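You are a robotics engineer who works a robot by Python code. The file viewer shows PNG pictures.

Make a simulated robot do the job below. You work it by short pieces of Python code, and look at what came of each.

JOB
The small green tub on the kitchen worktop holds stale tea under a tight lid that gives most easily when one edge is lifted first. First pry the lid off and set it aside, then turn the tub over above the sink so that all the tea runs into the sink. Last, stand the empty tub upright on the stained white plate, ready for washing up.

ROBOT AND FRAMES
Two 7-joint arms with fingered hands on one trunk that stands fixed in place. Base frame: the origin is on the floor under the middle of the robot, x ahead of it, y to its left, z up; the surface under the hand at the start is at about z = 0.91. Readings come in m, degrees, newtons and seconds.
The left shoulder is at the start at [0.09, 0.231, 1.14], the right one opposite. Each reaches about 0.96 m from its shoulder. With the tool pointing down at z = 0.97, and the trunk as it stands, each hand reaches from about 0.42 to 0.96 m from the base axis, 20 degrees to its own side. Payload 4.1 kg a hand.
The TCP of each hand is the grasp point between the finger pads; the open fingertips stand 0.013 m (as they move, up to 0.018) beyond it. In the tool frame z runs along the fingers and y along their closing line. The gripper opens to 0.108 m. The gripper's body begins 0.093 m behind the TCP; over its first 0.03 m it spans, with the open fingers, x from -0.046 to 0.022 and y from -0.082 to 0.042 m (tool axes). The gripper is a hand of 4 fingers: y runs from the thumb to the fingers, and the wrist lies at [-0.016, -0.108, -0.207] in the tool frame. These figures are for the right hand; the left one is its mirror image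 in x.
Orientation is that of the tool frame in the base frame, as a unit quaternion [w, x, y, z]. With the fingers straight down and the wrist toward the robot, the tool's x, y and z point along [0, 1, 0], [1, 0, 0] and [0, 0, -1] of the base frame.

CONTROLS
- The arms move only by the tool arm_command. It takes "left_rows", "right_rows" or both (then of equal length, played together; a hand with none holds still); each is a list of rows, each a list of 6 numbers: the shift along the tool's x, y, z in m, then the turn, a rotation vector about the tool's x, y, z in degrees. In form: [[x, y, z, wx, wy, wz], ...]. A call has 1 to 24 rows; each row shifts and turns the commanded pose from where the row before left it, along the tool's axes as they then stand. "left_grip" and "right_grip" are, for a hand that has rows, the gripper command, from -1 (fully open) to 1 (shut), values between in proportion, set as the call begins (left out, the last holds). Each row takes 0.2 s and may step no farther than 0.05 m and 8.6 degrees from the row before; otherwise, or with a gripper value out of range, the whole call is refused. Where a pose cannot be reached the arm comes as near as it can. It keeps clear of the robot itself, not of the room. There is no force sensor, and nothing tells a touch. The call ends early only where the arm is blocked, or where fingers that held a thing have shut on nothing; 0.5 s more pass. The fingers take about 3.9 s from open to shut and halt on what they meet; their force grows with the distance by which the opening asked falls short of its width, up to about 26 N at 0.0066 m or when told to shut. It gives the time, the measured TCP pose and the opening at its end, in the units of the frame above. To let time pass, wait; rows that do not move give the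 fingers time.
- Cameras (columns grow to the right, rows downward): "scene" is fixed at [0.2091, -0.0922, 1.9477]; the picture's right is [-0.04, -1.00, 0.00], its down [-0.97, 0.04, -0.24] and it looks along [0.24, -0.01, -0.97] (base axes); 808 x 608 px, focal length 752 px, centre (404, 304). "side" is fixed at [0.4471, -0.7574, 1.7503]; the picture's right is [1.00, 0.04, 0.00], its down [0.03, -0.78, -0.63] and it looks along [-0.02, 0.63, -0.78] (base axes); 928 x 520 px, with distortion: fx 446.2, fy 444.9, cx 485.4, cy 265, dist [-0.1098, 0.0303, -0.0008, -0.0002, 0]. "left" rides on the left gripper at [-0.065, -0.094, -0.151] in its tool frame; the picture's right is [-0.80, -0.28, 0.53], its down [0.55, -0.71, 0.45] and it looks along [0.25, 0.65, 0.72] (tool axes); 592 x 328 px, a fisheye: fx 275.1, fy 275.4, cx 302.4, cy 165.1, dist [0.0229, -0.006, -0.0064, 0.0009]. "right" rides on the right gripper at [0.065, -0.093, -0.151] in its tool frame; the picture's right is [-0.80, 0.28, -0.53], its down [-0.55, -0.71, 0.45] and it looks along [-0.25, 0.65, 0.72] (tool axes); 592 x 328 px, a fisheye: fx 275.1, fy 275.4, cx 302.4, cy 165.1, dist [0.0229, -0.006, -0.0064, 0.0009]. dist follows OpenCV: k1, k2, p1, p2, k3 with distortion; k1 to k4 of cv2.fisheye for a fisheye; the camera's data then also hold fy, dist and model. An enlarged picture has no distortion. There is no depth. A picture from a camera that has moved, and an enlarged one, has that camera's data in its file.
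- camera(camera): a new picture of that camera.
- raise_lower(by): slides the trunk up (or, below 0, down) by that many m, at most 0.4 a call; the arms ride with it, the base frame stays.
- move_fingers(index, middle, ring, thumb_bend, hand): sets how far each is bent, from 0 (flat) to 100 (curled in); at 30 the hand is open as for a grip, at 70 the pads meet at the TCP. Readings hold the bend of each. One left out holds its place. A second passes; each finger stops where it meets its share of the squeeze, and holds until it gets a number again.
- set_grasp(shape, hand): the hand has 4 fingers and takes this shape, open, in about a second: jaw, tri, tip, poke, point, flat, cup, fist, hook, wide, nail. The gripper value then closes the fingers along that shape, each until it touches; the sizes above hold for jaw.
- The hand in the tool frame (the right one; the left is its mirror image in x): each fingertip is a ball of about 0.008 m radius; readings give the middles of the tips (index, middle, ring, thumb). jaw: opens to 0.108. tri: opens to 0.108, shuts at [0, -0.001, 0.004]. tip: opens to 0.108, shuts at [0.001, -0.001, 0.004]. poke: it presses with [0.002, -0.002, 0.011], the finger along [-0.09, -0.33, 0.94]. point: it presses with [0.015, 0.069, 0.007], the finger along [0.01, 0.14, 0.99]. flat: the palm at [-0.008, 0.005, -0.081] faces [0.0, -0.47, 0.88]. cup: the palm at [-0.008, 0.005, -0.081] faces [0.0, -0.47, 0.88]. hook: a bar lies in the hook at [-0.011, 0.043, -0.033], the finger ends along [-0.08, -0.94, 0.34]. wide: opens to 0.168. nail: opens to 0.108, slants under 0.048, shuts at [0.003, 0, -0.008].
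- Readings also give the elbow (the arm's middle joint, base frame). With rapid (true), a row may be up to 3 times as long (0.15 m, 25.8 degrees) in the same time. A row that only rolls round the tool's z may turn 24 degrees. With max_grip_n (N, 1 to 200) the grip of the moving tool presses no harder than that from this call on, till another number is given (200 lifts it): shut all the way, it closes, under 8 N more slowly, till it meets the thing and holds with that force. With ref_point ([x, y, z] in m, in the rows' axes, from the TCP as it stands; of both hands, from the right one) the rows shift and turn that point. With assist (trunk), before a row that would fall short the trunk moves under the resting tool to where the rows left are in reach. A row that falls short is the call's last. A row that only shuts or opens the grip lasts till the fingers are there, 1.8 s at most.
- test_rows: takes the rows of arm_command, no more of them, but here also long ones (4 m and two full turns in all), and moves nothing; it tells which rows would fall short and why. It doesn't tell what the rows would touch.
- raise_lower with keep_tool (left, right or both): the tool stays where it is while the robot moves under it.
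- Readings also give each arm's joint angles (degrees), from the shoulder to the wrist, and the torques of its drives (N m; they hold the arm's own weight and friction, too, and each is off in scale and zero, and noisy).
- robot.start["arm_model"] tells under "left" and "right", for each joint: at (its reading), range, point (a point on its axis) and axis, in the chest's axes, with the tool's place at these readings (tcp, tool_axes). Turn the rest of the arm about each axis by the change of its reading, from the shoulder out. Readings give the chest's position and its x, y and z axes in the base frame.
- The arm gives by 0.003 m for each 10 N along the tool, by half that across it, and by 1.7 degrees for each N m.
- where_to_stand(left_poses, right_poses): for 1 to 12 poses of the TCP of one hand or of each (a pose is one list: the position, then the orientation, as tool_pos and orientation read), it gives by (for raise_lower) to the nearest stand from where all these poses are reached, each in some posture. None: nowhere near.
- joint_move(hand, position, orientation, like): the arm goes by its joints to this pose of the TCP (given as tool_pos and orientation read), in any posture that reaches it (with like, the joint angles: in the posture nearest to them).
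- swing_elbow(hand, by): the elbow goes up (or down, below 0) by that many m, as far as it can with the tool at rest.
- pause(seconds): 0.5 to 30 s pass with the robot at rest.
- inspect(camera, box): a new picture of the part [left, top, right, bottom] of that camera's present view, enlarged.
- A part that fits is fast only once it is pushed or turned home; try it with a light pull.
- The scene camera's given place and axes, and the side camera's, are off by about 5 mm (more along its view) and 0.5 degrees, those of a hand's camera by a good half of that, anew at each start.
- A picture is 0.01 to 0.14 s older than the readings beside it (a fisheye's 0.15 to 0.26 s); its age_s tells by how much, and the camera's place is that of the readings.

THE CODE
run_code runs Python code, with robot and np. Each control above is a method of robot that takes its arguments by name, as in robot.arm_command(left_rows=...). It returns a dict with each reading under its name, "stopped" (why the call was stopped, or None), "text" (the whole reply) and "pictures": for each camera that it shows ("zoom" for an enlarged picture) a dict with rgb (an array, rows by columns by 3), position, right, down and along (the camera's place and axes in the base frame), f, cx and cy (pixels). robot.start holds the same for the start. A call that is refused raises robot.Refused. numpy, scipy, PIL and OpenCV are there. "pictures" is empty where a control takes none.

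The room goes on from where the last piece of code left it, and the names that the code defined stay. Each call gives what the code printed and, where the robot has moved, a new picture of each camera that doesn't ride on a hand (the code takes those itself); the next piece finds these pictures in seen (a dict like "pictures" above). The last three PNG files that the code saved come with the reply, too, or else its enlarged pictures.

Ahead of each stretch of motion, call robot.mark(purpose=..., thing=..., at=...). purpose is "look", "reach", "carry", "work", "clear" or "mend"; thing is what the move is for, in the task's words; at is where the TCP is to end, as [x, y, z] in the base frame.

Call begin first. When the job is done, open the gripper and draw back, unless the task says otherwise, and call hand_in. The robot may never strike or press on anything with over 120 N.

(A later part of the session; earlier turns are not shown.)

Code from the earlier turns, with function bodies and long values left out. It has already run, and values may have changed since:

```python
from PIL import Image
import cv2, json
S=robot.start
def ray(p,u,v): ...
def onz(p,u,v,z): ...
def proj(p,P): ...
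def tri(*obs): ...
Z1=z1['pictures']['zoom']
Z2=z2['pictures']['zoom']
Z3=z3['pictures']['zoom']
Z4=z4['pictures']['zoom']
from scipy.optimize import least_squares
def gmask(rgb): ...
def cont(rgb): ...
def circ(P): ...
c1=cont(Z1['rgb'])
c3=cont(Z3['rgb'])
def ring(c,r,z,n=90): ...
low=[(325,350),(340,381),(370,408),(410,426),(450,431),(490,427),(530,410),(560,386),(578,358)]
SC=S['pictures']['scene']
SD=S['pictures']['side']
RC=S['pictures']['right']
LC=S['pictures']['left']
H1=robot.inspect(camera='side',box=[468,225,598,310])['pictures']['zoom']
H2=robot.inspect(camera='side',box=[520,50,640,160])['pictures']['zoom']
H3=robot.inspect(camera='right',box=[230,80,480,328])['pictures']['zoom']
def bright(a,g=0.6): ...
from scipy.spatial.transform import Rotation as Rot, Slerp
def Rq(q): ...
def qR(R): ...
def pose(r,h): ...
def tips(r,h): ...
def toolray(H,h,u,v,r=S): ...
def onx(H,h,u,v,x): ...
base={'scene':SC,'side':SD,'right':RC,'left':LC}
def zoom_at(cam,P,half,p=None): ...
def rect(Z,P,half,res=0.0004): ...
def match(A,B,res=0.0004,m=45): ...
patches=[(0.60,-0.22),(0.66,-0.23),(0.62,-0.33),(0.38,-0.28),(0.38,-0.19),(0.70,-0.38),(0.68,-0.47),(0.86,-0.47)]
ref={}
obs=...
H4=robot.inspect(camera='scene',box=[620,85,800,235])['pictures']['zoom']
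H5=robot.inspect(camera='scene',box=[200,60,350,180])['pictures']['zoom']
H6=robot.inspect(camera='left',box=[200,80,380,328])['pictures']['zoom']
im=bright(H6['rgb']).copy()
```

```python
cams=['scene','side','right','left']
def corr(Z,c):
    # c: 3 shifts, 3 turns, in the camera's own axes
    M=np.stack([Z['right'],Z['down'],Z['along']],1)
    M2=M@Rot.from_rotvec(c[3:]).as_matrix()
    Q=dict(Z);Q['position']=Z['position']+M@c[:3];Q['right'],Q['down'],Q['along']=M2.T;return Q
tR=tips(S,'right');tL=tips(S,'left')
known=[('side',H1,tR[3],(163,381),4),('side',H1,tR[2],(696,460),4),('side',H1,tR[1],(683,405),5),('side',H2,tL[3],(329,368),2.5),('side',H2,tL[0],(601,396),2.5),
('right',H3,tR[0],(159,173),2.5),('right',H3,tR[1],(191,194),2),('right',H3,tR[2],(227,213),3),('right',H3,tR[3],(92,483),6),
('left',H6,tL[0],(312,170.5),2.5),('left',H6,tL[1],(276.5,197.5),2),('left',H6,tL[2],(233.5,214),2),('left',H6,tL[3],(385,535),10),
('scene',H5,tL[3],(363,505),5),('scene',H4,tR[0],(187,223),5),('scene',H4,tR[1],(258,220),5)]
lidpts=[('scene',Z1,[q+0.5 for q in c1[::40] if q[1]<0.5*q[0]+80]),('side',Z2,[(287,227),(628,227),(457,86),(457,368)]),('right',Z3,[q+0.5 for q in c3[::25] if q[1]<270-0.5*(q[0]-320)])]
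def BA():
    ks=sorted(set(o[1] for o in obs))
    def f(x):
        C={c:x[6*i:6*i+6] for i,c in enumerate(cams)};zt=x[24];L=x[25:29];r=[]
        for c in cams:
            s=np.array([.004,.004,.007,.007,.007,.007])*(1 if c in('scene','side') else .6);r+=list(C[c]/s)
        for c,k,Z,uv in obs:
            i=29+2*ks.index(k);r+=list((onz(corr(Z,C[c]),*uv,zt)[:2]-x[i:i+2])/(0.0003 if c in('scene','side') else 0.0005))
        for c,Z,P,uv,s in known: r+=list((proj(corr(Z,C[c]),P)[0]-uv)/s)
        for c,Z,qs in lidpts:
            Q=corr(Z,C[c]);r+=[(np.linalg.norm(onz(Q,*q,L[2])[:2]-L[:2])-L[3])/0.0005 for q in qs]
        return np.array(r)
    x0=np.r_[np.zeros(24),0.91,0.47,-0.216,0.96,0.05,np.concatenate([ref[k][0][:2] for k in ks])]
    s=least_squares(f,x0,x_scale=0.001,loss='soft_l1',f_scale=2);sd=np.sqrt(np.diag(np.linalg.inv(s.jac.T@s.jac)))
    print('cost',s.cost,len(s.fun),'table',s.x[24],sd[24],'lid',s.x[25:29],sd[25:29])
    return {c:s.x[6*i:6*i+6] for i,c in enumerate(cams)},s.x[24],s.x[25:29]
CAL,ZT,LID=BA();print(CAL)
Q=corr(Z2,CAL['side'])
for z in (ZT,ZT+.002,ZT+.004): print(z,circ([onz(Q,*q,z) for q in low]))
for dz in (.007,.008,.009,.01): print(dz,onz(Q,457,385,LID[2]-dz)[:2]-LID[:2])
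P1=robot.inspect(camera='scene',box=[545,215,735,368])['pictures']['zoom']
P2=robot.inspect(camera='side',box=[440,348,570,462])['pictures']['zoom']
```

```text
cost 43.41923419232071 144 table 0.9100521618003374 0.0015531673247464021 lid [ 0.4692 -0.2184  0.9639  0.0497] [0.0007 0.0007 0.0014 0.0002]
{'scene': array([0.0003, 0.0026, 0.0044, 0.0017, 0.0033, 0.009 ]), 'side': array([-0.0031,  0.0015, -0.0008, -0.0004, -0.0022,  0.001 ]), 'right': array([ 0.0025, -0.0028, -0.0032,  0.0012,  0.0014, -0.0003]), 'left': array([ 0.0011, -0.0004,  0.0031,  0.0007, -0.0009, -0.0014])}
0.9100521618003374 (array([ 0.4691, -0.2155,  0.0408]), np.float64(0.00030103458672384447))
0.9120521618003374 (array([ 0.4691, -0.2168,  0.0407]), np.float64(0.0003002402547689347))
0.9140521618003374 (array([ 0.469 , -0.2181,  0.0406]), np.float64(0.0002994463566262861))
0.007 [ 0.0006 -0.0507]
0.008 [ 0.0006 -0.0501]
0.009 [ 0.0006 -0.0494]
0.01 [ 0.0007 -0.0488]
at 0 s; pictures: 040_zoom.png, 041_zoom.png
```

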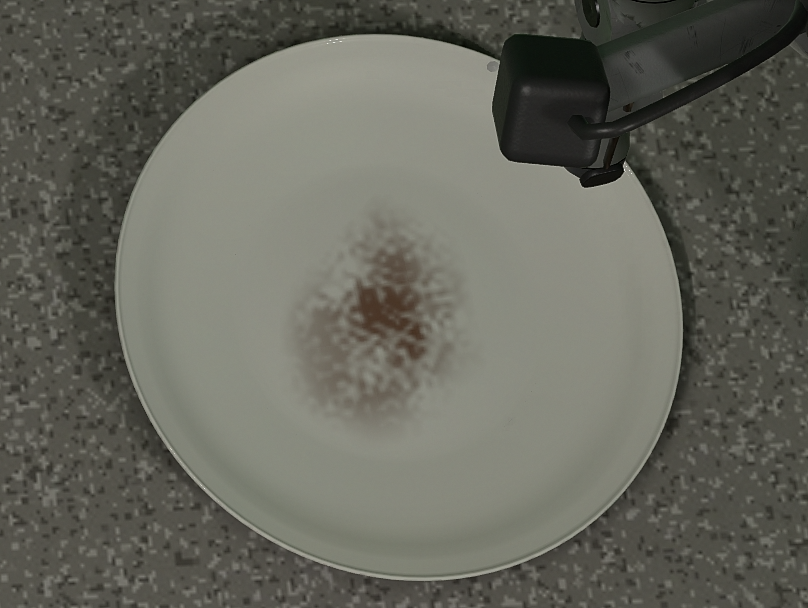

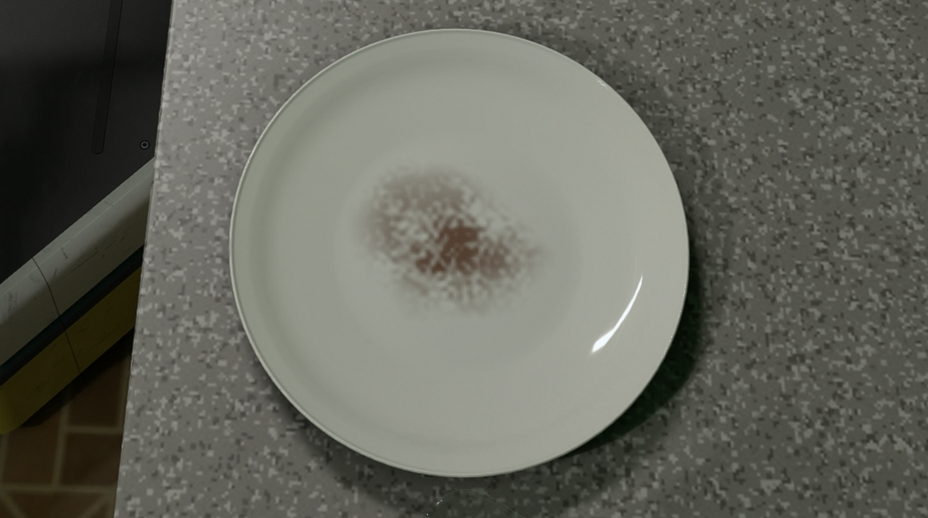

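```python
Q1=corr(P1,CAL['scene']);Q2=corr(P2,CAL['side'])
r1=[(115,285),(683,325),(380,34),(420,581),(170,452),(200,96),(600,511)]
r2=[(229,245),(689,255),(457,28),(462,477),(600,78),(300,412),(610,425)]
for z in (0.925,0.93,0.935,0.94): print(z,circ([onz(Q1,*q,z) for q in r1]),circ([onz(Q2,*q,z) for q in r2]))
for z in (0.914,0.917,0.92):
    P=np.array([0.467,-0.433,z]);print(z,match(rect(Q1,P,0.04),rect(Q2,P,0.04)))
AM=S['arm_model']
def fk_chain(h,q):
    m=AM[h];R=np.eye(3);t=np.zeros(3);pts=[]
    for i in range(7):
        p=np.array(m['point'][i]);a=np.array(m['axis'][i]);pts.append(R@p+t)
        Ri=Rot.from_rotvec(a/np.linalg.norm(a)*np.radians(q[i]-m['at'][i])).as_matrix()
        t=t+R@(p-Ri@p);R=R@Ri
    return R@np.array(m['tcp'])+t,R@np.array(m['tool_axes']).T,np.array(pts)
CH=np.array(S['chest position']);CR=np.array(S['chest axes']).T
def fk(h,q,dz=0):
    p,R,pts=fk_chain(h,q);c=CH+[0,0,dz];return c+CR@p,CR@R,c+pts@CR.T
def ik(h,p,R,q0,dz=0,w=0.002):
    rg=np.array(AM[h]['range']);q0=np.clip(q0,rg[:,0]+1.5,rg[:,1]-1.5)
    def f(q):
        P,M,_=fk(h,q,dz);return np.r_[(P-p)*10,Rot.from_matrix(M@R.T).as_rotvec(),w*np.radians(q-q0)]
    s=least_squares(f,q0,bounds=(rg[:,0]+1,rg[:,1]-1));return s.x,np.linalg.norm(s.fun[:6])
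for h in('left','right'):print(fk(h,S[h+'_joint angles']))
```

```text
0.925 (array([ 0.4679, -0.4358,  0.1   ]), np.float64(0.00032947890193415867)) (array([ 0.4664, -0.4321,  0.1003]), np.float64(0.0001725543329022983))
0.93 (array([ 0.4666, -0.4341,  0.0995]), np.float64(0.00032773901420665556)) (array([ 0.4663, -0.4341,  0.0997]), np.float64(0.00017150460613326958))
0.935 (array([ 0.4654, -0.4324,  0.099 ]), np.float64(0.0003260011614773159)) (array([ 0.4661, -0.436 ,  0.0991]), np.float64(0.00017045497793904634))
0.94 (array([ 0.4641, -0.4307,  0.0985]), np.float64(0.00032426454338659494)) (array([ 0.466 , -0.438 ,  0.0984]), np.float64(0.0001694054363358886))
0.914 (array([-0.0008,  0.002 ,  0.    ]), np.float32(0.9971021))
0.917 (array([0., 0., 0.]), np.float32(0.99597734))
0.92 (array([ 0.0008, -0.0024,  0.    ]), np.float32(0.9872679))
(array([0.6069, 0.0266, 1.227 ]), array([[ 0.0017,  1.    ,  0.0027],
       [ 1.    , -0.0017, -0.0016],
       [-0.0016,  0.0027, -1.    ]]), array([[0.069 , 0.1659, 1.1118],
       [0.0893, 0.2307, 1.1401],
       [0.183 , 0.2729, 1.1914],
       [0.4087, 0.3427, 1.3219],
       [0.4682, 0.2681, 1.377 ],
       [0.4981, 0.0432, 1.4337],
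       [0.5314, 0.0431, 1.3898]]))
(array([ 0.4831, -0.376 ,  1.2377]), array([[-0.0012,  1.    ,  0.0031],
       [ 1.    ,  0.0012,  0.0003],
       [ 0.0003,  0.0031, -1.    ]]), array([[ 0.0688, -0.1654,  1.1118],
       [ 0.0713, -0.2389,  1.112 ],
       [ 0.0665, -0.329 ,  1.1832],
       [ 0.0846, -0.5324,  1.3596],
       [ 0.1846, -0.5233,  1.405 ],
       [ 0.3742, -0.3924,  1.4443],
       [ 0.4075, -0.3924,  1.4005]]))
at 0 s; pictures: none, as the robot has not moved
```

```python
TUB=np.array([LID[0],LID[1],ZT]);PL=np.array([0.4665,-0.434,0.917])
FING={'thumb':[((0.008,-0.029,-0.10),0.016),((0.005,-0.034,-0.078),0.019),((0.001,-0.043,-0.055),0.0125),((-0.004,-0.053,-0.019),0.0105),((-0.0066,-0.061,0.0024),0.009)],
'index':[((0.008,0.032,-0.084),0.011),((0.009,0.047,-0.038),0.0095),((0.009,0.056,-0.011),0.0085),((0.009,0.061,0.004),0.008)],
'middle':[((-0.01,0.037,-0.085),0.011),((-0.01,0.069,-0.045),0.0095),((-0.01,0.070,-0.013),0.0085),((-0.01,0.062,0.004),0.008)],
'ring':[((-0.028,0.033,-0.081),0.011),((-0.028,0.060,-0.045),0.0095),((-0.028,0.065,-0.018),0.0085),((-0.028,0.062,0.0),0.008)]}
def fing(n,y):
    P=np.array([a for a,b in FING[n]]);r=np.array([b for a,b in FING[n]])
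    w=(P[:,2]-P[0,2])/(P[-1,2]-P[0,2]);P[:,1]+=w*(y-P[-1,1])
    t=np.linspace(0,len(P)-1,8*(len(P)-1)+1)
    return np.stack([np.interp(t,range(len(P)),c) for c in (*P.T,r)],1)
def seg(a,b,ra,rb,n=8): return np.linspace([*a,ra],[*b,rb],n)
PALM=np.vstack([seg((x,0.026,-0.088),(x,-0.035,-0.122),0.018,0.022) for x in(0.004,-0.012,-0.028)]+[seg((-0.016,-0.05,-0.135),(-0.016,-0.075,-0.165),0.035,0.042),seg((-0.016,-0.085,-0.18),(-0.016,-0.115,-0.215),0.045,0.05),seg((0.02,-0.07,-0.15),(0.068,-0.10,-0.16),0.01,0.022)])
def hand(h,p,R,ys):
    out={n:fing(n,ys[n]) for n in FING};out['palm']=PALM.copy()
    for n,A in out.items():
        if h=='left':A[:,0]*=-1
        A[:,:3]=p+A[:,:3]@R.T
    return out
def sd_cyl(A,c,r0,r1,z0,z1):
    rr=np.linalg.norm(A[:,:2]-c[:2],axis=1)-np.interp(A[:,2],[z0,z1],[r0,r1]);dz=np.maximum(z0-A[:,2],A[:,2]-z1)
    return (np.where((rr>0)&(dz>0),np.hypot(rr,dz),np.maximum(rr,dz))-A[:,3])
RW=(0.041,0.045)
sd_tub=lambda A,c=TUB:sd_cyl(A,c,*RW,c[2],c[2]+0.051)
sd_lid=lambda A:sd_cyl(A,TUB,.0497,.0497,0.9555,0.964)
def sd_plate(A):
    pr=np.array([(r,np.interp(r,[0,.05,.08,.1],[.917,.917,.923,.931])) for r in np.linspace(0,.1,51)])
    rr=np.linalg.norm(A[:,:2]-PL[:2],axis=1)
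    return np.hypot(rr[:,None]-pr[:,0],A[:,2:3]-pr[:,1]).min(1)-A[:,3]
def RZ(a):return Rot.from_euler('z',a,degrees=True).as_matrix()
def RX(a):return Rot.from_euler('x',a,degrees=True).as_matrix()
def RY(a):return Rot.from_euler('y',a,degrees=True).as_matrix()
RD=np.array([[0,1,0],[1,0,0],[0,0,-1.]]).T
def holdpose(psi,th,rho,d,hz,lat=0,c=TUB):
    R=RZ(psi-90)@RY(-rho)@RX(90-th)@RD
    return c+RZ(psi-90)@[lat,-d,hz],R
def close(h,p,R,names,sd,ys):
    ys=dict(ys)
    for n in names:
        s=-1 if n=='thumb' else 1
        for y in np.arange(0.075,0.02,-0.0005):
            ys[n]=s*y
            if sd(hand(h,p,R,ys)[n]).min()<=0:break
    return ys
Y0={'thumb':-0.061,'index':0.075,'middle':0.062,'ring':0.062}
for th,rho,d in [(20,0,.0),(20,8,.0),(25,0,0),(25,8,0),(25,8,.005),(30,8,0),(30,8,.005),(25,5,.002)]:
    p,R=holdpose(90,th,rho,d,0.0)
    p[2]+=ZT+0.0135-(p+R@[-0.028,0.047,0])[2]
    ys=close('right',p,R,['thumb','middle','ring'],sd_tub,Y0);Hh=hand('right',p,R,ys);A=np.vstack(list(Hh.values()))
    B=A.copy();B[:,:3]+=PL-TUB
    print((th,rho,d),'hz',round(p[2]-ZT,4),{k:round(float(v),4) for k,v in ys.items()})
    print('   tips',{n:(Hh[n][-1,:3]-TUB).round(3).tolist() for n in FING})
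    print('   lid',{n:round(float(sd_lid(a).min()),4) for n,a in Hh.items()},'table',round((A[:,2]-A[:,3]).min()-ZT,4),'plate',sd_plate(A).min().round(4),'place',sd_plate(B).min().round(4))
```

```text
(20, 0, 0.0) hz 0.0398 {'thumb': -0.0585, 'index': 0.075, 'middle': 0.051, 'ring': 0.049}
   tips {'thumb': [-0.058, -0.0, 0.033], 'index': [0.075, 0.007, 0.047], 'middle': [0.051, 0.0, 0.029], 'ring': [0.049, -0.01, 0.013]}
   lid {'thumb': -0.0054, 'index': 0.0053, 'middle': 0.0069, 'ring': 0.0184, 'palm': 0.0228} table 0.0055 plate 0.0095 place 0.0053
(20, 8, 0.0) hz 0.033 {'thumb': -0.0575, 'index': 0.075, 'middle': 0.05, 'ring': 0.0455}
   tips {'thumb': [-0.056, -0.0, 0.018], 'index': [0.073, 0.007, 0.05], 'middle': [0.051, 0.0, 0.029], 'ring': [0.049, -0.01, 0.013]}
   lid {'thumb': 0.0004, 'index': 0.0031, 'middle': 0.0058, 'ring': 0.0177, 'palm': 0.0199} table 0.0053 plate 0.0006 place 0.0051
(25, 0, 0) hz 0.0389 {'thumb': -0.059, 'index': 0.075, 'middle': 0.051, 'ring': 0.0485}
   tips {'thumb': [-0.059, -0.001, 0.032], 'index': [0.075, 0.007, 0.045], 'middle': [0.051, -0.001, 0.028], 'ring': [0.048, -0.012, 0.013]}
   lid {'thumb': -0.0053, 'index': 0.0051, 'middle': 0.0071, 'ring': 0.0169, 'palm': 0.0226} table 0.0055 plate 0.0178 place 0.0053
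(25, 8, 0) hz 0.0321 {'thumb': -0.0575, 'index': 0.075, 'middle': 0.05, 'ring': 0.0455}
   tips {'thumb': [-0.056, -0.001, 0.017], 'index': [0.073, 0.007, 0.049], 'middle': [0.051, -0.001, 0.028], 'ring': [0.049, -0.012, 0.013]}
   lid {'thumb': -0.0011, 'index': 0.0028, 'middle': 0.0059, 'ring': 0.016, 'palm': 0.02} table 0.0053 plate 0.0099 place 0.005
(25, 8, 0.005) hz 0.0321 {'thumb': -0.0545, 'index': 0.075, 'middle': 0.0495, 'ring': 0.044}
   tips {'thumb': [-0.053, -0.006, 0.018], 'index': [0.073, 0.002, 0.049], 'middle': [0.051, -0.006, 0.028], 'ring': [0.047, -0.017, 0.013]}
   lid {'thumb': 0.0002, 'index': 0.0045, 'middle': 0.0063, 'ring': 0.0177, 'palm': 0.0241} table 0.0051 plate 0.0095 place 0.0048
(30, 8, 0) hz 0.031 {'thumb': -0.0575, 'index': 0.075, 'middle': 0.05, 'ring': 0.045}
   tips {'thumb': [-0.056, -0.001, 0.016], 'index': [0.073, 0.008, 0.047], 'middle': [0.051, -0.002, 0.027], 'ring': [0.048, -0.014, 0.013]}
   lid {'thumb': -0.0024, 'index': 0.0024, 'middle': 0.0059, 'ring': 0.0143, 'palm': 0.0198} table 0.0052 plate 0.0187 place 0.005
(30, 8, 0.005) hz 0.031 {'thumb': -0.0545, 'index': 0.075, 'middle': 0.0495, 'ring': 0.043}
   tips {'thumb': [-0.053, -0.006, 0.017], 'index': [0.073, 0.003, 0.047], 'middle': [0.051, -0.007, 0.027], 'ring': [0.046, -0.019, 0.013]}
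   lid {'thumb': -0.0011, 'index': 0.004, 'middle': 0.0065, 'ring': 0.016, 'palm': 0.0241} table 0.0049 plate 0.0179 place 0.0047
(25, 5, 0.002) hz 0.0347 {'thumb': -0.0565, 'index': 0.075, 'middle': 0.05, 'ring': 0.046}
   tips {'thumb': [-0.056, -0.003, 0.023], 'index': [0.074, 0.005, 0.048], 'middle': [0.051, -0.003, 0.028], 'ring': [0.048, -0.014, 0.013]}
   lid {'thumb': -0.0032, 'index': 0.0044, 'middle': 0.0064, 'ring': 0.017, 'palm': 0.023} table 0.0054 plate 0.013 place 0.0052
at 0 s; pictures: none, as the robot has not moved
```

```python
Y0={'thumb':-0.061,'index':0.088,'middle':0.075,'ring':0.075}
def az(P): return round(float(np.degrees(np.arctan2(P[1]-TUB[1],P[0]-TUB[0]))))
for th,rho,d,lat in [(23,8,.004,-.012),(23,10,.004,-.012),(24,10,.008,-.012),(24,10,.006,-.016),(25,11,.007,-.014),(22,9,.008,-.014)]:
    p,R=holdpose(90,th,rho,d,0.0,lat)
    p[2]+=ZT+0.013-(p+R@[-0.028,0.046-lat,0])[2]
    ys=close('right',p,R,['thumb','middle','ring'],sd_tub,Y0);Hh=hand('right',p,R,ys);A=np.vstack(list(Hh.values()))
    B=A.copy();B[:,:3]+=PL-TUB
    print((th,rho,d,lat),'hz',round(p[2]-ZT,4),{k:round(float(v),4) for k,v in ys.items()})
    print('   contact az,h',{n:(az(Hh[n][sd_tub(Hh[n]).argmin()]),round(Hh[n][sd_tub(Hh[n]).argmin()][2]-ZT,3)) for n in FING})
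    print('   lid',{n:round(float(sd_lid(a).min()),4) for n,a in Hh.items()},'table',round((A[:,2]-A[:,3]).min()-ZT,4),'plate',sd_plate(A).min().round(4),'place',sd_plate(B).min().round(4))
def gap(A,B): return (np.linalg.norm(A[:,None,:3]-B[None,:,:3],axis=2)-A[:,None,3]-B[None,:,3]).min()
def lidpose(phi,z,tilt=0,c=TUB):
    R=RZ(phi)@RD@RX(tilt)
    return np.array([c[0],c[1],z])-R@[0.0085,0,0],R
for phi in (-135,-120,-105,-90,-75,-60,-45,-30,0,30,45,60,90):
    pl,Rl=lidpose(phi,0.958)
    o=[]
    for ys in({'thumb':-0.068,'index':0.066,'middle':0.066,'ring':0.066},{'thumb':-0.061,'index':0.058,'middle':0.057,'ring':0.054}):
        Lh=hand('left',pl,Rl,ys);Lf=np.vstack(list(Lh.values()))
        o.append({n:round(float(gap(a,Lf)),3) for n,a in Hh.items()})
    print(phi,*o)
print(close('left',pl,Rl,list(FING),sd_lid,Y0))
```

```text
(23, 8, 0.004, -0.012) hz 0.0305 {'thumb': -0.041, 'index': 0.088, 'middle': 0.062, 'ring': 0.0565}
   contact az,h {'thumb': (-165, np.float64(0.023)), 'index': (-30, np.float64(0.06)), 'middle': (-5, np.float64(0.028)), 'ring': (-17, np.float64(0.013))}
   lid {'thumb': 0.0029, 'index': 0.0008, 'middle': 0.0058, 'ring': 0.0165, 'palm': 0.0205} table 0.0048 plate 0.0042 place 0.0046
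(23, 10, 0.004, -0.012) hz 0.0283 {'thumb': -0.041, 'index': 0.088, 'middle': 0.062, 'ring': 0.056}
   contact az,h {'thumb': (-167, np.float64(0.019)), 'index': (-31, np.float64(0.06)), 'middle': (-5, np.float64(0.028)), 'ring': (-17, np.float64(0.013))}
   lid {'thumb': 0.0052, 'index': 0.0001, 'middle': 0.0055, 'ring': 0.0165, 'palm': 0.0198} table 0.0047 plate 0.0009 place 0.0044
(24, 10, 0.008, -0.012) hz 0.0281 {'thumb': -0.04, 'index': 0.088, 'middle': 0.0615, 'ring': 0.054}
   contact az,h {'thumb': (-168, np.float64(0.016)), 'index': (-30, np.float64(0.059)), 'middle': (-9, np.float64(0.028)), 'ring': (-23, np.float64(0.012))}
   lid {'thumb': 0.0063, 'index': 0.0017, 'middle': 0.0061, 'ring': 0.0175, 'palm': 0.0232} table 0.0043 plate 0.0029 place 0.0042
(24, 10, 0.006, -0.016) hz 0.0274 {'thumb': -0.0365, 'index': 0.088, 'middle': 0.0655, 'ring': 0.059}
   contact az,h {'thumb': (-170, np.float64(0.016)), 'index': (-31, np.float64(0.058)), 'middle': (-7, np.float64(0.028)), 'ring': (-20, np.float64(0.012))}
   lid {'thumb': 0.0067, 'index': -0.0024, 'middle': 0.0054, 'ring': 0.0163, 'palm': 0.0209} table 0.0045 plate 0.0021 place 0.0043
(25, 11, 0.007, -0.014) hz 0.0265 {'thumb': -0.038, 'index': 0.088, 'middle': 0.0635, 'ring': 0.056}
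   contact az,h {'thumb': (-169, np.float64(0.014)), 'index': (-30, np.float64(0.059)), 'middle': (-9, np.float64(0.028)), 'ring': (-22, np.float64(0.012))}
   lid {'thumb': 0.0074, 'index': -0.0009, 'middle': 0.0056, 'ring': 0.0165, 'palm': 0.0215} table 0.0033 plate 0.0025 place 0.003
(22, 9, 0.008, -0.014) hz 0.0293 {'thumb': -0.038, 'index': 0.088, 'middle': 0.0635, 'ring': 0.057}
   contact az,h {'thumb': (-168, np.float64(0.018)), 'index': (-31, np.float64(0.058)), 'middle': (-9, np.float64(0.029)), 'ring': (-22, np.float64(0.013))}
   lid {'thumb': 0.0061, 'index': 0.0006, 'middle': 0.0061, 'ring': 0.0181, 'palm': 0.0236} table 0.0045 plate 0.0005 place 0.0043
-135 {'thumb': -0.014, 'index': 0.03, 'middle': 0.041, 'ring': 0.042, 'palm': 0.014} {'thumb': -0.007, 'index': 0.028, 'middle': 0.039, 'ring': 0.041, 'palm': 0.017}
-120 {'thumb': -0.016, 'index': 0.012, 'middle': 0.023, 'ring': 0.025, 'palm': 0.001} {'thumb': -0.01, 'index': 0.013, 'middle': 0.025, 'ring': 0.028, 'palm': 0.006}
-105 {'thumb': -0.006, 'index': -0.003, 'middle': 0.008, 'ring': 0.011, 'palm': -0.008} {'thumb': -0.002, 'index': -0.0, 'middle': 0.013, 'ring': 0.017, 'palm': 0.0}
-90 {'thumb': 0.007, 'index': -0.015, 'middle': -0.003, 'ring': 0.003, 'palm': -0.011} {'thumb': 0.01, 'index': -0.011, 'middle': 0.005, 'ring': 0.01, 'palm': -0.004}
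-75 {'thumb': 0.022, 'index': -0.017, 'middle': -0.009, 'ring': 0.001, 'palm': -0.003} {'thumb': 0.023, 'index': -0.017, 'middle': 0.001, 'ring': 0.008, 'palm': 0.001}
-60 {'thumb': 0.037, 'index': -0.009, 'middle': -0.012, 'ring': -0.001, 'palm': 0.004} {'thumb': 0.036, 'index': -0.015, 'middle': -0.004, 'ring': 0.006, 'palm': 0.008}
-45 {'thumb': 0.044, 'index': -0.015, 'middle': -0.011, 'ring': -0.002, 'palm': 0.015} {'thumb': 0.04, 'index': -0.015, 'middle': -0.005, 'ring': 0.004, 'palm': 0.017}
-30 {'thumb': 0.033, 'index': -0.015, 'middle': -0.012, 'ring': 0.001, 'palm': 0.029} {'thumb': 0.029, 'index': -0.014, 'middle': -0.008, 'ring': 0.003, 'palm': 0.029}
0 {'thumb': 0.015, 'index': -0.014, 'middle': -0.003, 'ring': 0.018, 'palm': 0.052} {'thumb': 0.012, 'index': -0.013, 'middle': -0.006, 'ring': 0.014, 'palm': 0.052}
30 {'thumb': -0.006, 'index': 0.003, 'middle': 0.018, 'ring': 0.036, 'palm': 0.042} {'thumb': -0.007, 'index': 0.004, 'middle': 0.012, 'ring': 0.031, 'palm': 0.043}
45 {'thumb': -0.015, 'index': 0.02, 'middle': 0.03, 'ring': 0.047, 'palm': 0.029} {'thumb': -0.01, 'index': 0.018, 'middle': 0.024, 'ring': 0.041, 'palm': 0.031}
60 {'thumb': -0.005, 'index': 0.025, 'middle': 0.037, 'ring': 0.041, 'palm': 0.017} {'thumb': -0.0, 'index': 0.026, 'middle': 0.036, 'ring': 0.042, 'palm': 0.02}
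90 {'thumb': 0.024, 'index': -0.001, 'middle': 0.009, 'ring': 0.01, 'palm': 0.0} {'thumb': 0.026, 'index': 0.002, 'middle': 0.014, 'ring': 0.015, 'palm': 0.006}
{'thumb': np.float64(-0.06349999999999999), 'index': np.float64(0.05849999999999998), 'middle': np.float64(0.05749999999999998), 'ring': np.float64(0.05399999999999998)}
at 0 s; pictures: none, as the robot has not moved
```

```python
_fing=fing
def fing(n,y):
    if n=='index' and y>0.1: return seg((0.008,0.032,-0.084),(0.016,0.102,-0.023),0.011,0.008,24)
    return _fing(n,y)
Y0['index']=0.11
for th,rho,d,lat in [(24,9,.007,-.012)]:
  for psi in (90,80,70):
    p,R=holdpose(psi,th,rho,d,0.0,lat)
    p[2]+=ZT+0.013-(p+R@[-0.028,0.046-lat,0])[2]
    ys=close('right',p,R,['thumb','middle','ring'],sd_tub,Y0);Hh=hand('right',p,R,ys);A=np.vstack(list(Hh.values()))
    print(psi,p,ys,'plate',{n:round(float(sd_plate(a).min()),4) for n,a in Hh.items()})
    if psi==80:
      for dphi in (0,5,10,15,20,25):
        pl,Rl=lidpose(psi-90+dphi,0.960,2)
        o=[]
        for yl in({'thumb':-0.068,'index':0.066,'middle':0.066,'ring':0.066},{'thumb':-0.062,'index':0.058,'middle':0.057,'ring':0.054}):
            Lh=hand('left',pl,Rl,yl);Lf=np.vstack(list(Lh.values()))
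            o.append({n:round(float(gap(a,Lf)),3) for n,a in Hh.items()})
        print('  ',dphi,*o)
print({n:(Lh[n][-1,:3]-TUB).round(4).tolist() for n in FING})
def rows_between(p0,R0,poses):
    rows=[]
    for p,R in poses:
        rows.append([*map(float,R0.T@(p-p0)),*map(float,Rot.from_matrix(R0.T@R).as_rotvec(degrees=True))]);p0,R0=p,R
    return rows
PH,RH=holdpose(80,24,9,.007,0.029,-.012)
cH=RH.T@(TUB+[0,0,0.026]-PH)   # tub middle in the tool frame
def tubpose(c,yaw=0,tilt=0,axaz=15):
    ax=np.array([np.cos(np.radians(axaz)),np.sin(np.radians(axaz)),0])
    R=Rot.from_rotvec(-ax*np.radians(tilt)).as_matrix()@RZ(yaw)@RH
    return np.array(c)-R@cH,R
seq=[(PH-0.09*RH[:,2]+[0,0,0.01],RH),(PH,RH),(PH+[0,0,0.06],RH),tubpose([0.58,-0.03,1.0],-10)]+[tubpose([0.58,-0.01,z],-10,t,25) for t,z in((45,1.0),(90,1.02),(135,1.05),(170,1.09))]+[tubpose([0.58,-0.01,1.03],-10,85,25),tubpose([0.55,-0.1,1.02],-5),tubpose(PL+[0,0,0.08],15),tubpose(PL+[0,0,0.026],15)]
t=robot.test_rows(right_rows=rows_between(*pose(S,'right'),seq));print(t['text']);print(t.keys())
def interp(a,b,n):
    sl=Slerp([0,1],Rot.from_matrix([a[1],b[1]]));return [(a[0]+(b[0]-a[0])*s,sl(s).as_matrix()) for s in np.linspace(0,1,n+1)[1:]]
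q=np.array(S['right_joint angles']);cur=pose(S,'right')
for s in seq:
    for pp in interp(cur,s,6): q,e=ik('right',*pp,q)
    cur=s;pts=fk('right',q)[2];print(q.round(0),round(e,3),'elbow',pts[3],'wrist',pts[5],'cam',s[0]+s[1]@[.065,-.093,-.151])
```

```text
90 [ 0.4572 -0.2254  0.9392] {'thumb': np.float64(-0.039999999999999966), 'index': 0.11, 'middle': np.float64(0.061499999999999985), 'ring': np.float64(0.05499999999999998)} plate {'thumb': 0.0412, 'index': 0.0541, 'middle': 0.0377, 'ring': 0.0216, 'palm': 0.0045}
80 [ 0.4562 -0.2232  0.9392] {'thumb': np.float64(-0.039999999999999966), 'index': 0.11, 'middle': np.float64(0.061499999999999985), 'ring': np.float64(0.05499999999999998)} plate {'thumb': 0.051, 'index': 0.053, 'middle': 0.0354, 'ring': 0.0187, 'palm': 0.0073}
   0 {'thumb': 0.018, 'index': 0.003, 'middle': -0.004, 'ring': 0.017, 'palm': 0.052} {'thumb': 0.015, 'index': 0.007, 'middle': -0.007, 'ring': 0.014, 'palm': 0.052}
   5 {'thumb': 0.015, 'index': 0.007, 'middle': -0.0, 'ring': 0.02, 'palm': 0.051} {'thumb': 0.012, 'index': 0.01, 'middle': -0.004, 'ring': 0.017, 'palm': 0.051}
   10 {'thumb': 0.012, 'index': 0.01, 'middle': 0.004, 'ring': 0.023, 'palm': 0.052} {'thumb': 0.009, 'index': 0.013, 'middle': -0.001, 'ring': 0.019, 'palm': 0.052}
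   15 {'thumb': 0.008, 'index': 0.014, 'middle': 0.007, 'ring': 0.026, 'palm': 0.054} {'thumb': 0.006, 'index': 0.016, 'middle': 0.002, 'ring': 0.022, 'palm': 0.053}
   20 {'thumb': 0.004, 'index': 0.018, 'middle': 0.011, 'ring': 0.029, 'palm': 0.05} {'thumb': 0.002, 'index': 0.02, 'middle': 0.005, 'ring': 0.025, 'palm': 0.049}
   25 {'thumb': 0.0, 'index': 0.023, 'middle': 0.014, 'ring': 0.032, 'palm': 0.045} {'thumb': -0.001, 'index': 0.024, 'middle': 0.008, 'ring': 0.028, 'palm': 0.045}
70 [ 0.4556 -0.2209  0.9392] {'thumb': np.float64(-0.039999999999999966), 'index': 0.11, 'middle': np.float64(0.061499999999999985), 'ring': np.float64(0.05499999999999998)} plate {'thumb': 0.0635, 'index': 0.0541, 'middle': 0.0357, 'ring': 0.0196, 'palm': 0.0122}
{'thumb': [-0.0594, -0.0179, 0.0497], 'index': [0.0604, -0.0019, 0.0439], 'middle': [0.0545, 0.0162, 0.044], 'ring': [0.0471, 0.0328, 0.0481]}
right hand would fall short: row 5 (row 5: joint 5 at its end (1 is at the shoulder); short by 0.005 m and 10.0 degrees; another posture of the arm reaches the last pose; with assist the robot looks for a place from which the rows are in reach)
right fingertips at the last pose, as now bent (base frame): [[0.513, -0.429, 0.963], [0.517, -0.436, 0.946], [0.52, -0.447, 0.932], [0.395, -0.447, 0.931]]
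dict_keys(['stopped', 'text', 'right hand would fall short', 'right fingertips at the last pose, as now bent (base frame)', 'pictures'])
[ -15.   47.   26.  124.  -80.   50. -150.] 0.0 elbow [ 0.0064 -0.5283  0.8665] wrist [ 0.2863 -0.4754  1.0368] cam [ 0.3078 -0.3938  1.09  ]
[ -10.   42.   13.  128.  -97.   45. -142.] 0.0 elbow [ 0.0338 -0.5017  0.8337] wrist [ 0.3062 -0.3955  0.9907] cam [ 0.3278 -0.3138  1.0438]
[  -5.   48.   18.  132.  -98.   49. -130.] 0.0 elbow [ 0.0693 -0.53    0.8611] wrist [ 0.3062 -0.3955  1.0506] cam [ 0.3278 -0.3138  1.1038]
[  25.   22.   -7.  133. -152.   71. -101.] 0.0 elbow [ 0.2684 -0.3639  0.8046] wrist [ 0.3887 -0.176   1.0546] cam [ 0.4241 -0.0994  1.1078]
[ 147.    2. -146.  136. -163.   77.   29.] 0.004 elbow [ 0.2989 -0.0271  1.3947] wrist [ 0.3655 -0.1065  1.0749] cam [ 0.3923 -0.0111  1.0741]
[ 159.  -18. -146.  131. -146.   73.   -0.] 0.0 elbow [0.2081 0.079  1.344 ] wrist [ 0.3439 -0.0599  1.0716] cam [0.3798 0.0156 1.017 ]
[ 159.  -22. -143.  128. -139.   83.  -45.] 0.0 elbow [0.2013 0.0945 1.322 ] wrist [ 0.3352 -0.0414  1.0479] cam [ 0.3941 -0.015   0.9717]
[ 157.  -22. -146.  129. -144.   92.  -77.] 0.0 elbow [0.2139 0.0919 1.3173] wrist [ 0.3415 -0.0548  1.0452] cam [ 0.4187 -0.0678  0.9834]
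[ 143.   15. -130.  134. -152.   86.  -33.] 0.0 elbow [ 0.3273 -0.1051  1.4182] wrist [ 0.3459 -0.0642  1.0861] cam [0.3799 0.0154 1.0364]
[  68.   81.  -64.  141. -163.   42.  -29.] 0.0 elbow [ 0.2728 -0.5696  1.1674] wrist [ 0.3722 -0.2622  1.0745] cam [ 0.4008 -0.1827  1.1278]
[  24.  113.  -51.   98. -156.  -56.  -46.] 0.0 elbow [ 0.0887 -0.5975  1.2497] wrist [ 0.3549 -0.6472  1.0515] cam [ 0.3545 -0.5628  1.1048]
[  22.  108.  -52.   96. -158.  -55.  -51.] 0.0 elbow [ 0.1023 -0.6081  1.2151] wrist [ 0.3549 -0.6472  0.9975] cam [ 0.3545 -0.5628  1.0508]
at 0 s; pictures: scene, side
```

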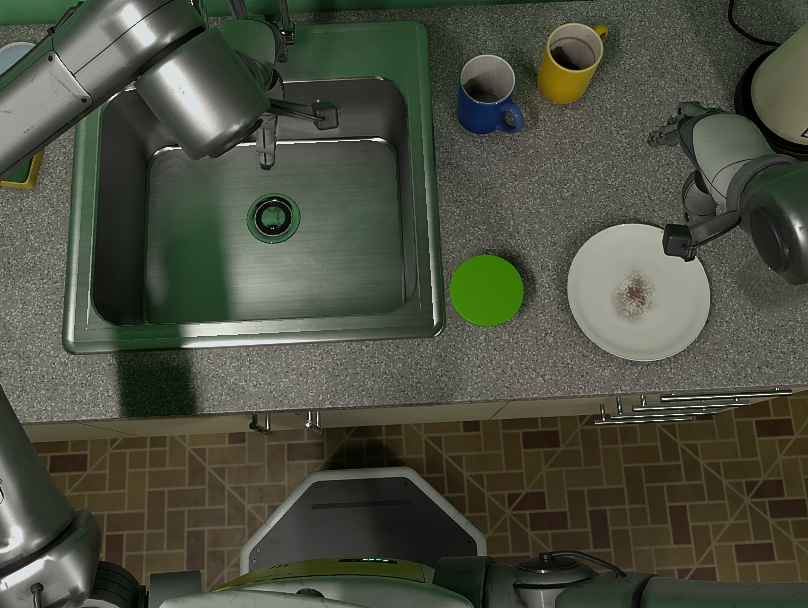

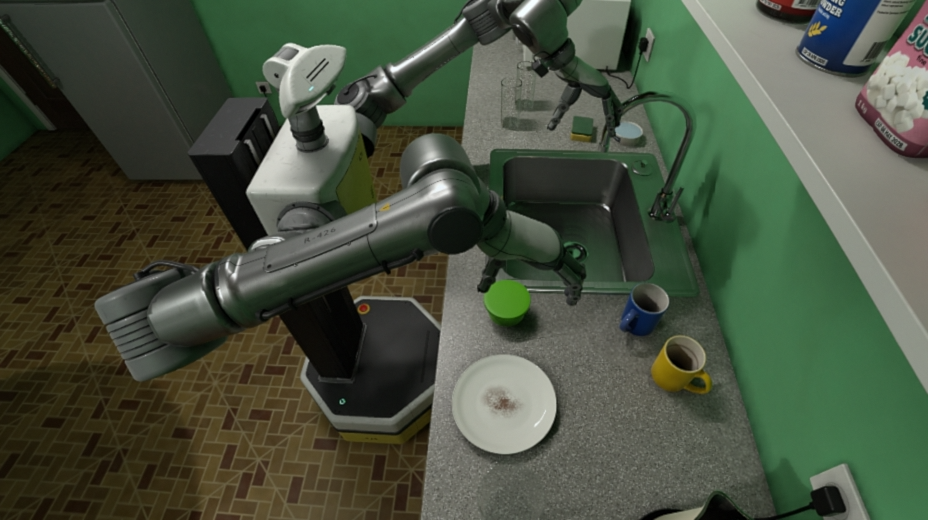

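```python
def track(h,q,cur,seq,dz=0,n=6,show=True):
    q=np.array(q,float);Q=[]
    for s in seq:
        em=0
        for pp in interp(cur,s,n): q,e=ik(h,*pp,q,dz);em=max(em,e)
        cur=s;pts=fk(h,q,dz)[2];Q.append(q)
        if show:print(q.round(0),round(em,3),'elbow',pts[3].round(2),'wrist',pts[5].round(2))
    return Q
print('right, other branch')
q0,e=ik('right',*seq[0],np.array([-15,70,10,124,100,-50,30.]))
track('right',q0,seq[0],seq)
MY=np.diag([1,-1,1.]);MX=np.diag([-1,1,1.])
def mir(pR,y0): 
    p,R=pR;return np.array([p[0],2*y0-p[1],p[2]]),MY@R@MX
for psi in (80,95,110):
    print('left holds',psi)
    PHl,RHl=mir(holdpose(psi,24,9,.007,0.029,-.012),TUB[1])
    sq=[(PHl-0.09*RHl[:,2]+[0,0,0.01],RHl),(PHl,RHl),(PHl+[0,0,0.06],RHl)]+[mir(tubpose([0.58,0.04,z],psi-80,t,psi-45),0.04) for t,z in((0,1.0),(45,1.0),(90,1.02),(135,1.05),(170,1.09),(85,1.03),(0,1.02))]+[mir(tubpose(PL+[0,0,z],psi-80),PL[1]) for z in(.08,.026)]
    print(robot.test_rows(left_rows=rows_between(*pose(S,'left'),sq))['text'].split('\n')[0])
    track('left',S['left_joint angles'],pose(S,'left'),sq)
```

```text
right, other branch
[-55.  93.  38. 143. 124.   4.  28.] 0.0 elbow [ 0.   -0.61  1.17] wrist [ 0.29 -0.48  1.04]
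[  1.  95. -18. 143. 163.  14. -12.] 0.027 elbow [ 0.1  -0.62  1.14] wrist [ 0.31 -0.4   0.99]
[-10. 102.   1. 143. 163.   8.  -1.] 0.087 elbow [ 0.09 -0.61  1.19] wrist [ 0.32 -0.41  1.05]
[ 131.   32. -146.  140.  163.   77.   51.] 0.19 elbow [ 0.39 -0.24  1.38] wrist [ 0.4  -0.19  1.05]
[  19.  -20.   -8.  140.  163.   82. -171.] 0.29 elbow [ 0.2  -0.09  0.78] wrist [ 0.35 -0.06  1.09]
[  36.   14.  -29.  141.  163.   88. -171.] 0.181 elbow [ 0.33 -0.29  0.82] wrist [ 0.34 -0.05  1.06]
[  69.   36.  -63.  141.  163.  100. -171.] 0.053 elbow [ 0.44 -0.36  1.04] wrist [ 0.34 -0.04  1.04]
[  99.   38.  -97.  141.  163.  106. -171.] 0.078 elbow [ 0.45 -0.32  1.22] wrist [ 0.35 -0.06  1.03]
[  35.   10.  -26.  141.  163.   89. -171.] 0.089 elbow [ 0.32 -0.27  0.82] wrist [ 0.34 -0.05  1.08]
[  38.  -22.   18.  143.  163.  114. -155.] 0.654 elbow [ 0.29 -0.08  0.84] wrist [ 0.38 -0.15  1.16]
[  50.   -5.   71.  143.  163.  114. -171.] 1.602 elbow [ 0.37 -0.19  0.87] wrist [ 0.35 -0.4   1.14]
[  42.   -7.   67.  143.  163.  114. -171.] 1.594 elbow [ 0.34 -0.19  0.83] wrist [ 0.36 -0.39  1.1 ]
left holds 80
left hand would fall short: row 1, 2, 3, 4, 5, 6, 7, 8, 9, 10, 11, 12 (row 1: joint 4, 5 at its end (1 is at the shoulder); short by 0.02 m and 4.0 degrees; another posture of the arm reaches the last pose; with assist the robot looks for a place from which the rows are in reach)
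[ 154.  -12. -128.  139. -163.   86.   76.] 0.0 elbow [ 0.24 -0.05  1.36] wrist [0.29 0.04 1.04]
[ 151.  -18. -126.  122. -158.   77.   71.] 0.0 elbow [ 0.24 -0.08  1.32] wrist [ 0.31 -0.04  0.99]
[ 158.  -11. -124.  126. -158.   71.   70.] 0.0 elbow [ 0.22 -0.05  1.37] wrist [ 0.31 -0.04  1.05]
[ 141.    7. -146.  138. -163.   82.   65.] 0.419 elbow [0.34 0.07 1.39] wrist [0.36 0.13 1.06]
[ 145.    6. -146.  138. -163.   81.   22.] 0.388 elbow [0.32 0.06 1.4 ] wrist [0.36 0.13 1.07]
[ 146.    1. -146.  139. -163.   90.  -15.] 0.189 elbow [0.3  0.03 1.39] wrist [0.35 0.12 1.07]
[ 144.   -4. -146.  138. -163.  103.  -56.] 0.034 elbow [0.31 0.   1.36] wrist [0.34 0.11 1.05]
[ 144.   -5. -146.  137. -163.  109.  -90.] 0.069 elbow [ 0.31 -0.    1.36] wrist [0.35 0.11 1.04]
[ 149.    3. -146.  139. -163.   86.  -11.] 0.07 elbow [0.29 0.03 1.4 ] wrist [0.35 0.12 1.08]
[  62.   69.  -54.  131. -153.   40.  -46.] 0.12 elbow [0.33 0.54 1.1 ] wrist [0.42 0.22 1.07]
[ 128.   -9.  -96.   87. -149.   65.   11.] 0.035 elbow [ 0.35 -0.02  1.28] wrist [ 0.3  -0.26  1.05]
[ 124.  -13.  -99.   85. -154.   67.   14.] 0.0 elbow [ 0.35 -0.03  1.24] wrist [ 0.3  -0.26  1.  ]
left holds 95
left hand would fall short: row 7, 8, 9, 11, 12 (row 7: joint 5, 7 at its end (1 is at the shoulder); short by 0.01 m and 19.0 degrees; another posture of the arm reaches the last pose; with assist the robot looks for a place from which the rows are in reach)
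[  54.   38.  -50.  133. -156.   54.  -63.] 0.0 elbow [0.4  0.4  0.96] wrist [0.36 0.08 1.04]
[  42.   18.  -47.  123. -163.   56.  -81.] 0.0 elbow [0.36 0.3  0.85] wrist [ 0.36 -0.01  0.99]
[  48.   17.  -42.  125. -158.   64.  -80.] 0.0 elbow [0.39 0.28 0.88] wrist [ 0.36 -0.01  1.05]
[  42.   60.  -38.  114. -103.   25. -115.] 0.0 elbow [0.3  0.53 0.99] wrist [0.47 0.25 1.05]
[  46.   60.  -35.  126. -137.   38. -121.] 0.0 elbow [0.31 0.53 1.01] wrist [0.43 0.22 1.08]
[  52.   59.  -40.  137. -162.   50. -139.] 0.0 elbow [0.34 0.51 1.03] wrist [0.39 0.18 1.07]
[  61.   62.  -47.  139. -163.   49. -171.] 0.181 elbow [0.35 0.51 1.08] wrist [0.38 0.18 1.09]
[ 104.   65.  -85.  141. -163.   56. -171.] 0.42 elbow [0.36 0.46 1.28] wrist [0.37 0.16 1.14]
[  42.   50.  -25.  134. -150.   52. -155.] 0.313 elbow [0.33 0.49 0.96] wrist [0.39 0.19 1.09]
[  31.   39.  -12.  114. -108.   51. -125.] 0.0 elbow [0.29 0.46 0.88] wrist [0.47 0.25 1.07]
[ 132.   -5. -104.   92. -163.   50.   24.] 0.029 elbow [ 0.34 -0.    1.31] wrist [ 0.35 -0.22  1.05]
[ 147.  -22. -120.   88. -163.   51.   55.] 0.022 elbow [ 0.24 -0.09  1.29] wrist [ 0.35 -0.22  1.  ]
left holds 110
left hand would fall short: row 7, 8, 9 (row 7: joint 5, 7 at its end (1 is at the shoulder); short by 0.003 m and 8.0 degrees; another posture of the arm reaches the last pose; with assist the robot looks for a place from which the rows are in reach)
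[  55.   41.  -51.  116. -123.   29.  -97.] 0.0 elbow [0.39 0.42 0.98] wrist [0.44 0.1  1.04]
[  50.   26.  -52.  112. -138.   35.  -94.] 0.0 elbow [0.39 0.34 0.91] wrist [0.42 0.02 0.99]
[  55.   26.  -48.  115. -135.   41.  -91.] 0.0 elbow [0.41 0.33 0.94] wrist [0.42 0.02 1.05]
[  39.   51.  -33.  102.  -69.   37. -158.] 0.0 elbow [0.31 0.5  0.95] wrist [0.53 0.27 1.05]
[  47.   62.  -44.  112.  -90.   20. -171.] 0.003 elbow [0.31 0.53 1.02] wrist [0.48 0.25 1.08]
[  46.   62.  -37.  124. -131.   22. -171.] 0.0 elbow [0.31 0.54 1.02] wrist [0.43 0.23 1.07]
[  57.   69.  -48.  133. -163.   21. -171.] 0.123 elbow [0.31 0.54 1.09] wrist [0.42 0.23 1.07]
[  98.   74.  -82.  136. -163.   27. -171.] 0.49 elbow [0.32 0.51 1.26] wrist [0.41 0.21 1.15]
[  55.   67.  -45.  125. -137.   20. -154.] 0.329 elbow [0.31 0.54 1.08] wrist [0.44 0.23 1.09]
[  46.   60.  -46.  104.  -57.   27. -163.] 0.0 elbow [0.32 0.52 1.01] wrist [0.53 0.27 1.07]
[  65.   -4.  -50.   85. -148.   41.  -90.] 0.0 elbow [0.41 0.12 0.96] wrist [ 0.41 -0.2   1.05]
[  61.   -4.  -54.   83. -151.   35.  -91.] 0.0 elbow [0.4  0.13 0.93] wrist [ 0.41 -0.2   1.  ]
at 0 s; pictures: scene, side
```

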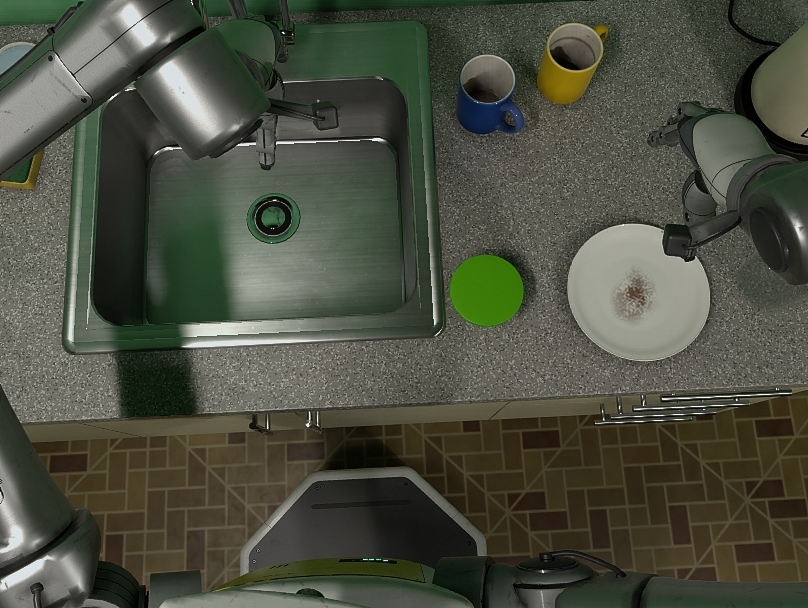

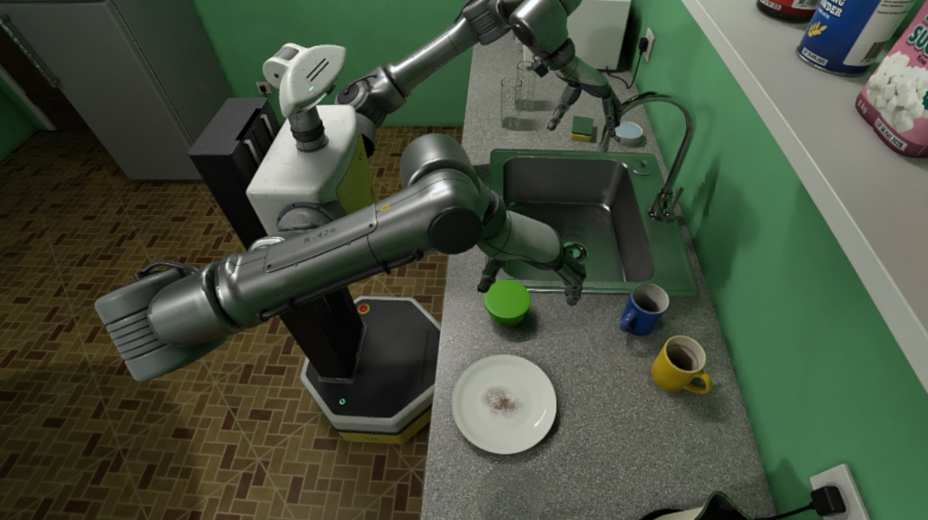

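```python
import time
_M={h:(np.array(AM[h]['point']),np.array(AM[h]['axis'])/np.linalg.norm(AM[h]['axis'],axis=1)[:,None],np.radians(AM[h]['at']),np.array(AM[h]['tcp']),np.array(AM[h]['tool_axes']).T) for h in AM}
def skew(a):return np.array([[0,-a[2],a[1]],[a[2],0,-a[0]],[-a[1],a[0],0]])
def fkb(h,Q,dz=0):
    P,Ax,at,tcp,TA=_M[h];N=len(Q);R=np.tile(CR,(N,1,1));t=np.tile(CH+[0,0,dz],(N,1));pts=[];axs=[]
    for i in range(7):
        pts.append(R@P[i]+t);axs.append(R@Ax[i]);K=skew(Ax[i]);a=(Q[:,i]-at[i])[:,None,None]
        Ri=np.eye(3)+np.sin(a)*K+(1-np.cos(a))*K@K
        t=t+np.einsum('nij,nj->ni',R,P[i]-Ri@P[i]);R=R@Ri
    return R@tcp+t,R@TA,np.stack(pts,1),np.stack(axs,1)
def ikb(h,p,R,Q,dz=0,it=40):
    Q=Q.copy()
    for _ in range(it):
        P,M,pts,axs=fkb(h,Q,dz)
        e=np.concatenate([(p-P)*3,Rot.from_matrix(R@M.transpose(0,2,1)).as_rotvec()],1)
        J=np.concatenate([3*np.cross(axs,P[:,None]-pts),axs],2).transpose(0,2,1)
        d=np.einsum('nji,nj->ni',J,np.linalg.solve(J@J.transpose(0,2,1)+1e-3*np.eye(6),e[...,None])[...,0])
        Q+=d*np.minimum(1,0.4/(np.abs(d).max(1,keepdims=True)+1e-9))
    return Q,np.linalg.norm(e,axis=1),pts
rng=np.random.default_rng(0)
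def sols(h,pR,dz=0,N=300,mg=4):
    rg=np.array(AM[h]['range']);Q=np.radians(rng.uniform(rg[:,0],rg[:,1],(N,7)))
    Q,e,pts=ikb(h,*pR,Q,dz);Q=(np.degrees(Q)+180)%360-180
    m=np.minimum(Q-rg[:,0],rg[:,1]-Q).min(1);el=pts[:,3]
    ok=(e<1e-3)&(m>mg)&((el[:,2]>1.02)|(el[:,0]<0.2))&(el[:,1]*(1 if h=='left' else -1)>0.15)
    return Q[ok],m[ok],el[ok]
def pourpose(c,psi,ex,tilt):
    # psi: heading of the hand when upright; ex: lip azimuth for a heading of 90
    return tubpose(c,psi-80,tilt,ex-90+psi-90)
t0=time.time()
for dz in (0,0.2):
  for psi in (50,70,90):
    for ex in (30,60,90,120):
        o=[]
        for t in (0,40,80,120,160):
            Q,m,el=sols('right',pourpose([0.6,0.0,1.0+0.07*t/160],psi,ex,t),dz,150)
            k=(Q[:,4]+Q[:,6]<-20)&(Q[:,5]>0)
            o.append((Q[k][m[k].argmax()][3:].round().astype(int).tolist(),round(float(el[k][m[k].argmax()][2]),2)) if k.any() else None)
        print(dz,psi,ex,*o)
print(time.time()-t0)
```

```text
0 50 30 ([130, -153, 84, 39], 1.37) ([112, -103, 46, -17], 1.36) ([85, -55, 69, -58], 1.27) ([57, -13, 97, -74], 1.24) None
0 50 60 ([131, -154, 85, 33], 1.36) ([108, -100, 63, -35], 1.35) ([70, -54, 85, -82], 1.34) None None
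0 50 90 ([130, -154, 84, 37], 1.37) ([111, -109, 68, -34], 1.39) ([80, -75, 82, -85], 1.39) None None
0 50 120 ([130, -153, 82, 42], 1.38) ([121, -130, 81, -22], 1.38) ([106, -113, 86, -64], 1.4) None None
0 70 30 None ([108, -89, 34, -55], 1.33) ([78, -38, 69, -90], 1.3) None None
0 70 60 None ([107, -100, 55, -62], 1.31) ([71, -59, 83, -100], 1.34) None None
0 70 90 None ([115, -117, 51, -48], 1.38) ([90, -85, 75, -95], 1.39) None None
0 70 120 None ([128, -147, 67, -34], 1.36) ([119, -129, 74, -64], 1.42) ([113, -134, 102, -108], 1.35) None
0 90 30 ([118, -138, 25, -69], 1.07) ([98, -92, 66, -94], 1.11) ([67, -38, 80, -111], 1.29) None None
0 90 60 ([116, -131, 28, -81], 1.03) ([102, -103, 72, -99], 1.13) ([72, -58, 78, -119], 1.35) None None
0 90 90 ([116, -131, 28, -81], 1.03) ([112, -113, 45, -86], 1.28) ([98, -101, 77, -109], 1.34) None None
0 90 120 ([116, -131, 28, -82], 1.03) ([122, -137, 63, -112], 1.02) ([127, -147, 62, -75], 1.39) ([126, -144, 80, -92], 1.42) ([126, -157, 105, -130], 1.35)
0.2 50 30 None ([112, -136, 54, 0], 1.4) ([85, -67, 53, -58], 1.36) ([53, -15, 85, -85], 1.34) None
0.2 50 60 None ([108, -126, 60, -14], 1.44) ([73, -66, 70, -73], 1.43) None None
0.2 50 90 None ([109, -131, 70, -12], 1.46) ([80, -92, 79, -69], 1.45) None None
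0.2 50 120 None ([113, -147, 90, -6], 1.42) ([102, -138, 104, -59], 1.39) None None
0.2 70 30 ([109, -143, 44, -155], 0.93) ([107, -126, 52, -54], 1.26) ([76, -65, 64, -83], 1.33) ([27, -11, 107, -105], 1.3) None
0.2 70 60 ([109, -145, 42, -149], 0.93) ([108, -129, 49, -39], 1.41) ([73, -82, 77, -89], 1.39) None None
0.2 70 90 ([109, -143, 44, -155], 0.93) ([115, -147, 61, -27], 1.44) ([91, -109, 77, -78], 1.44) None None
0.2 70 120 ([109, -144, 43, -152], 0.93) None ([114, -148, 88, -51], 1.44) ([118, 146, 107, -168], 1.07) None
0.2 90 30 ([99, -122, 11, -118], 1.08) ([95, -89, 25, -93], 1.34) ([67, -53, 67, -110], 1.36) None None
0.2 90 60 ([99, -121, 11, -119], 1.08) ([102, -115, 30, -73], 1.4) ([75, -83, 73, -107], 1.4) None None
0.2 90 90 ([99, -123, 10, -116], 1.09) ([112, -142, 57, -97], 1.21) ([100, -122, 74, -93], 1.42) None None
0.2 90 120 ([98, -113, 13, -131], 1.06) ([115, -153, 48, -133], 1.04) None None None
6.023120403289795
at 0 s; pictures: none, as the robot has not moved
```

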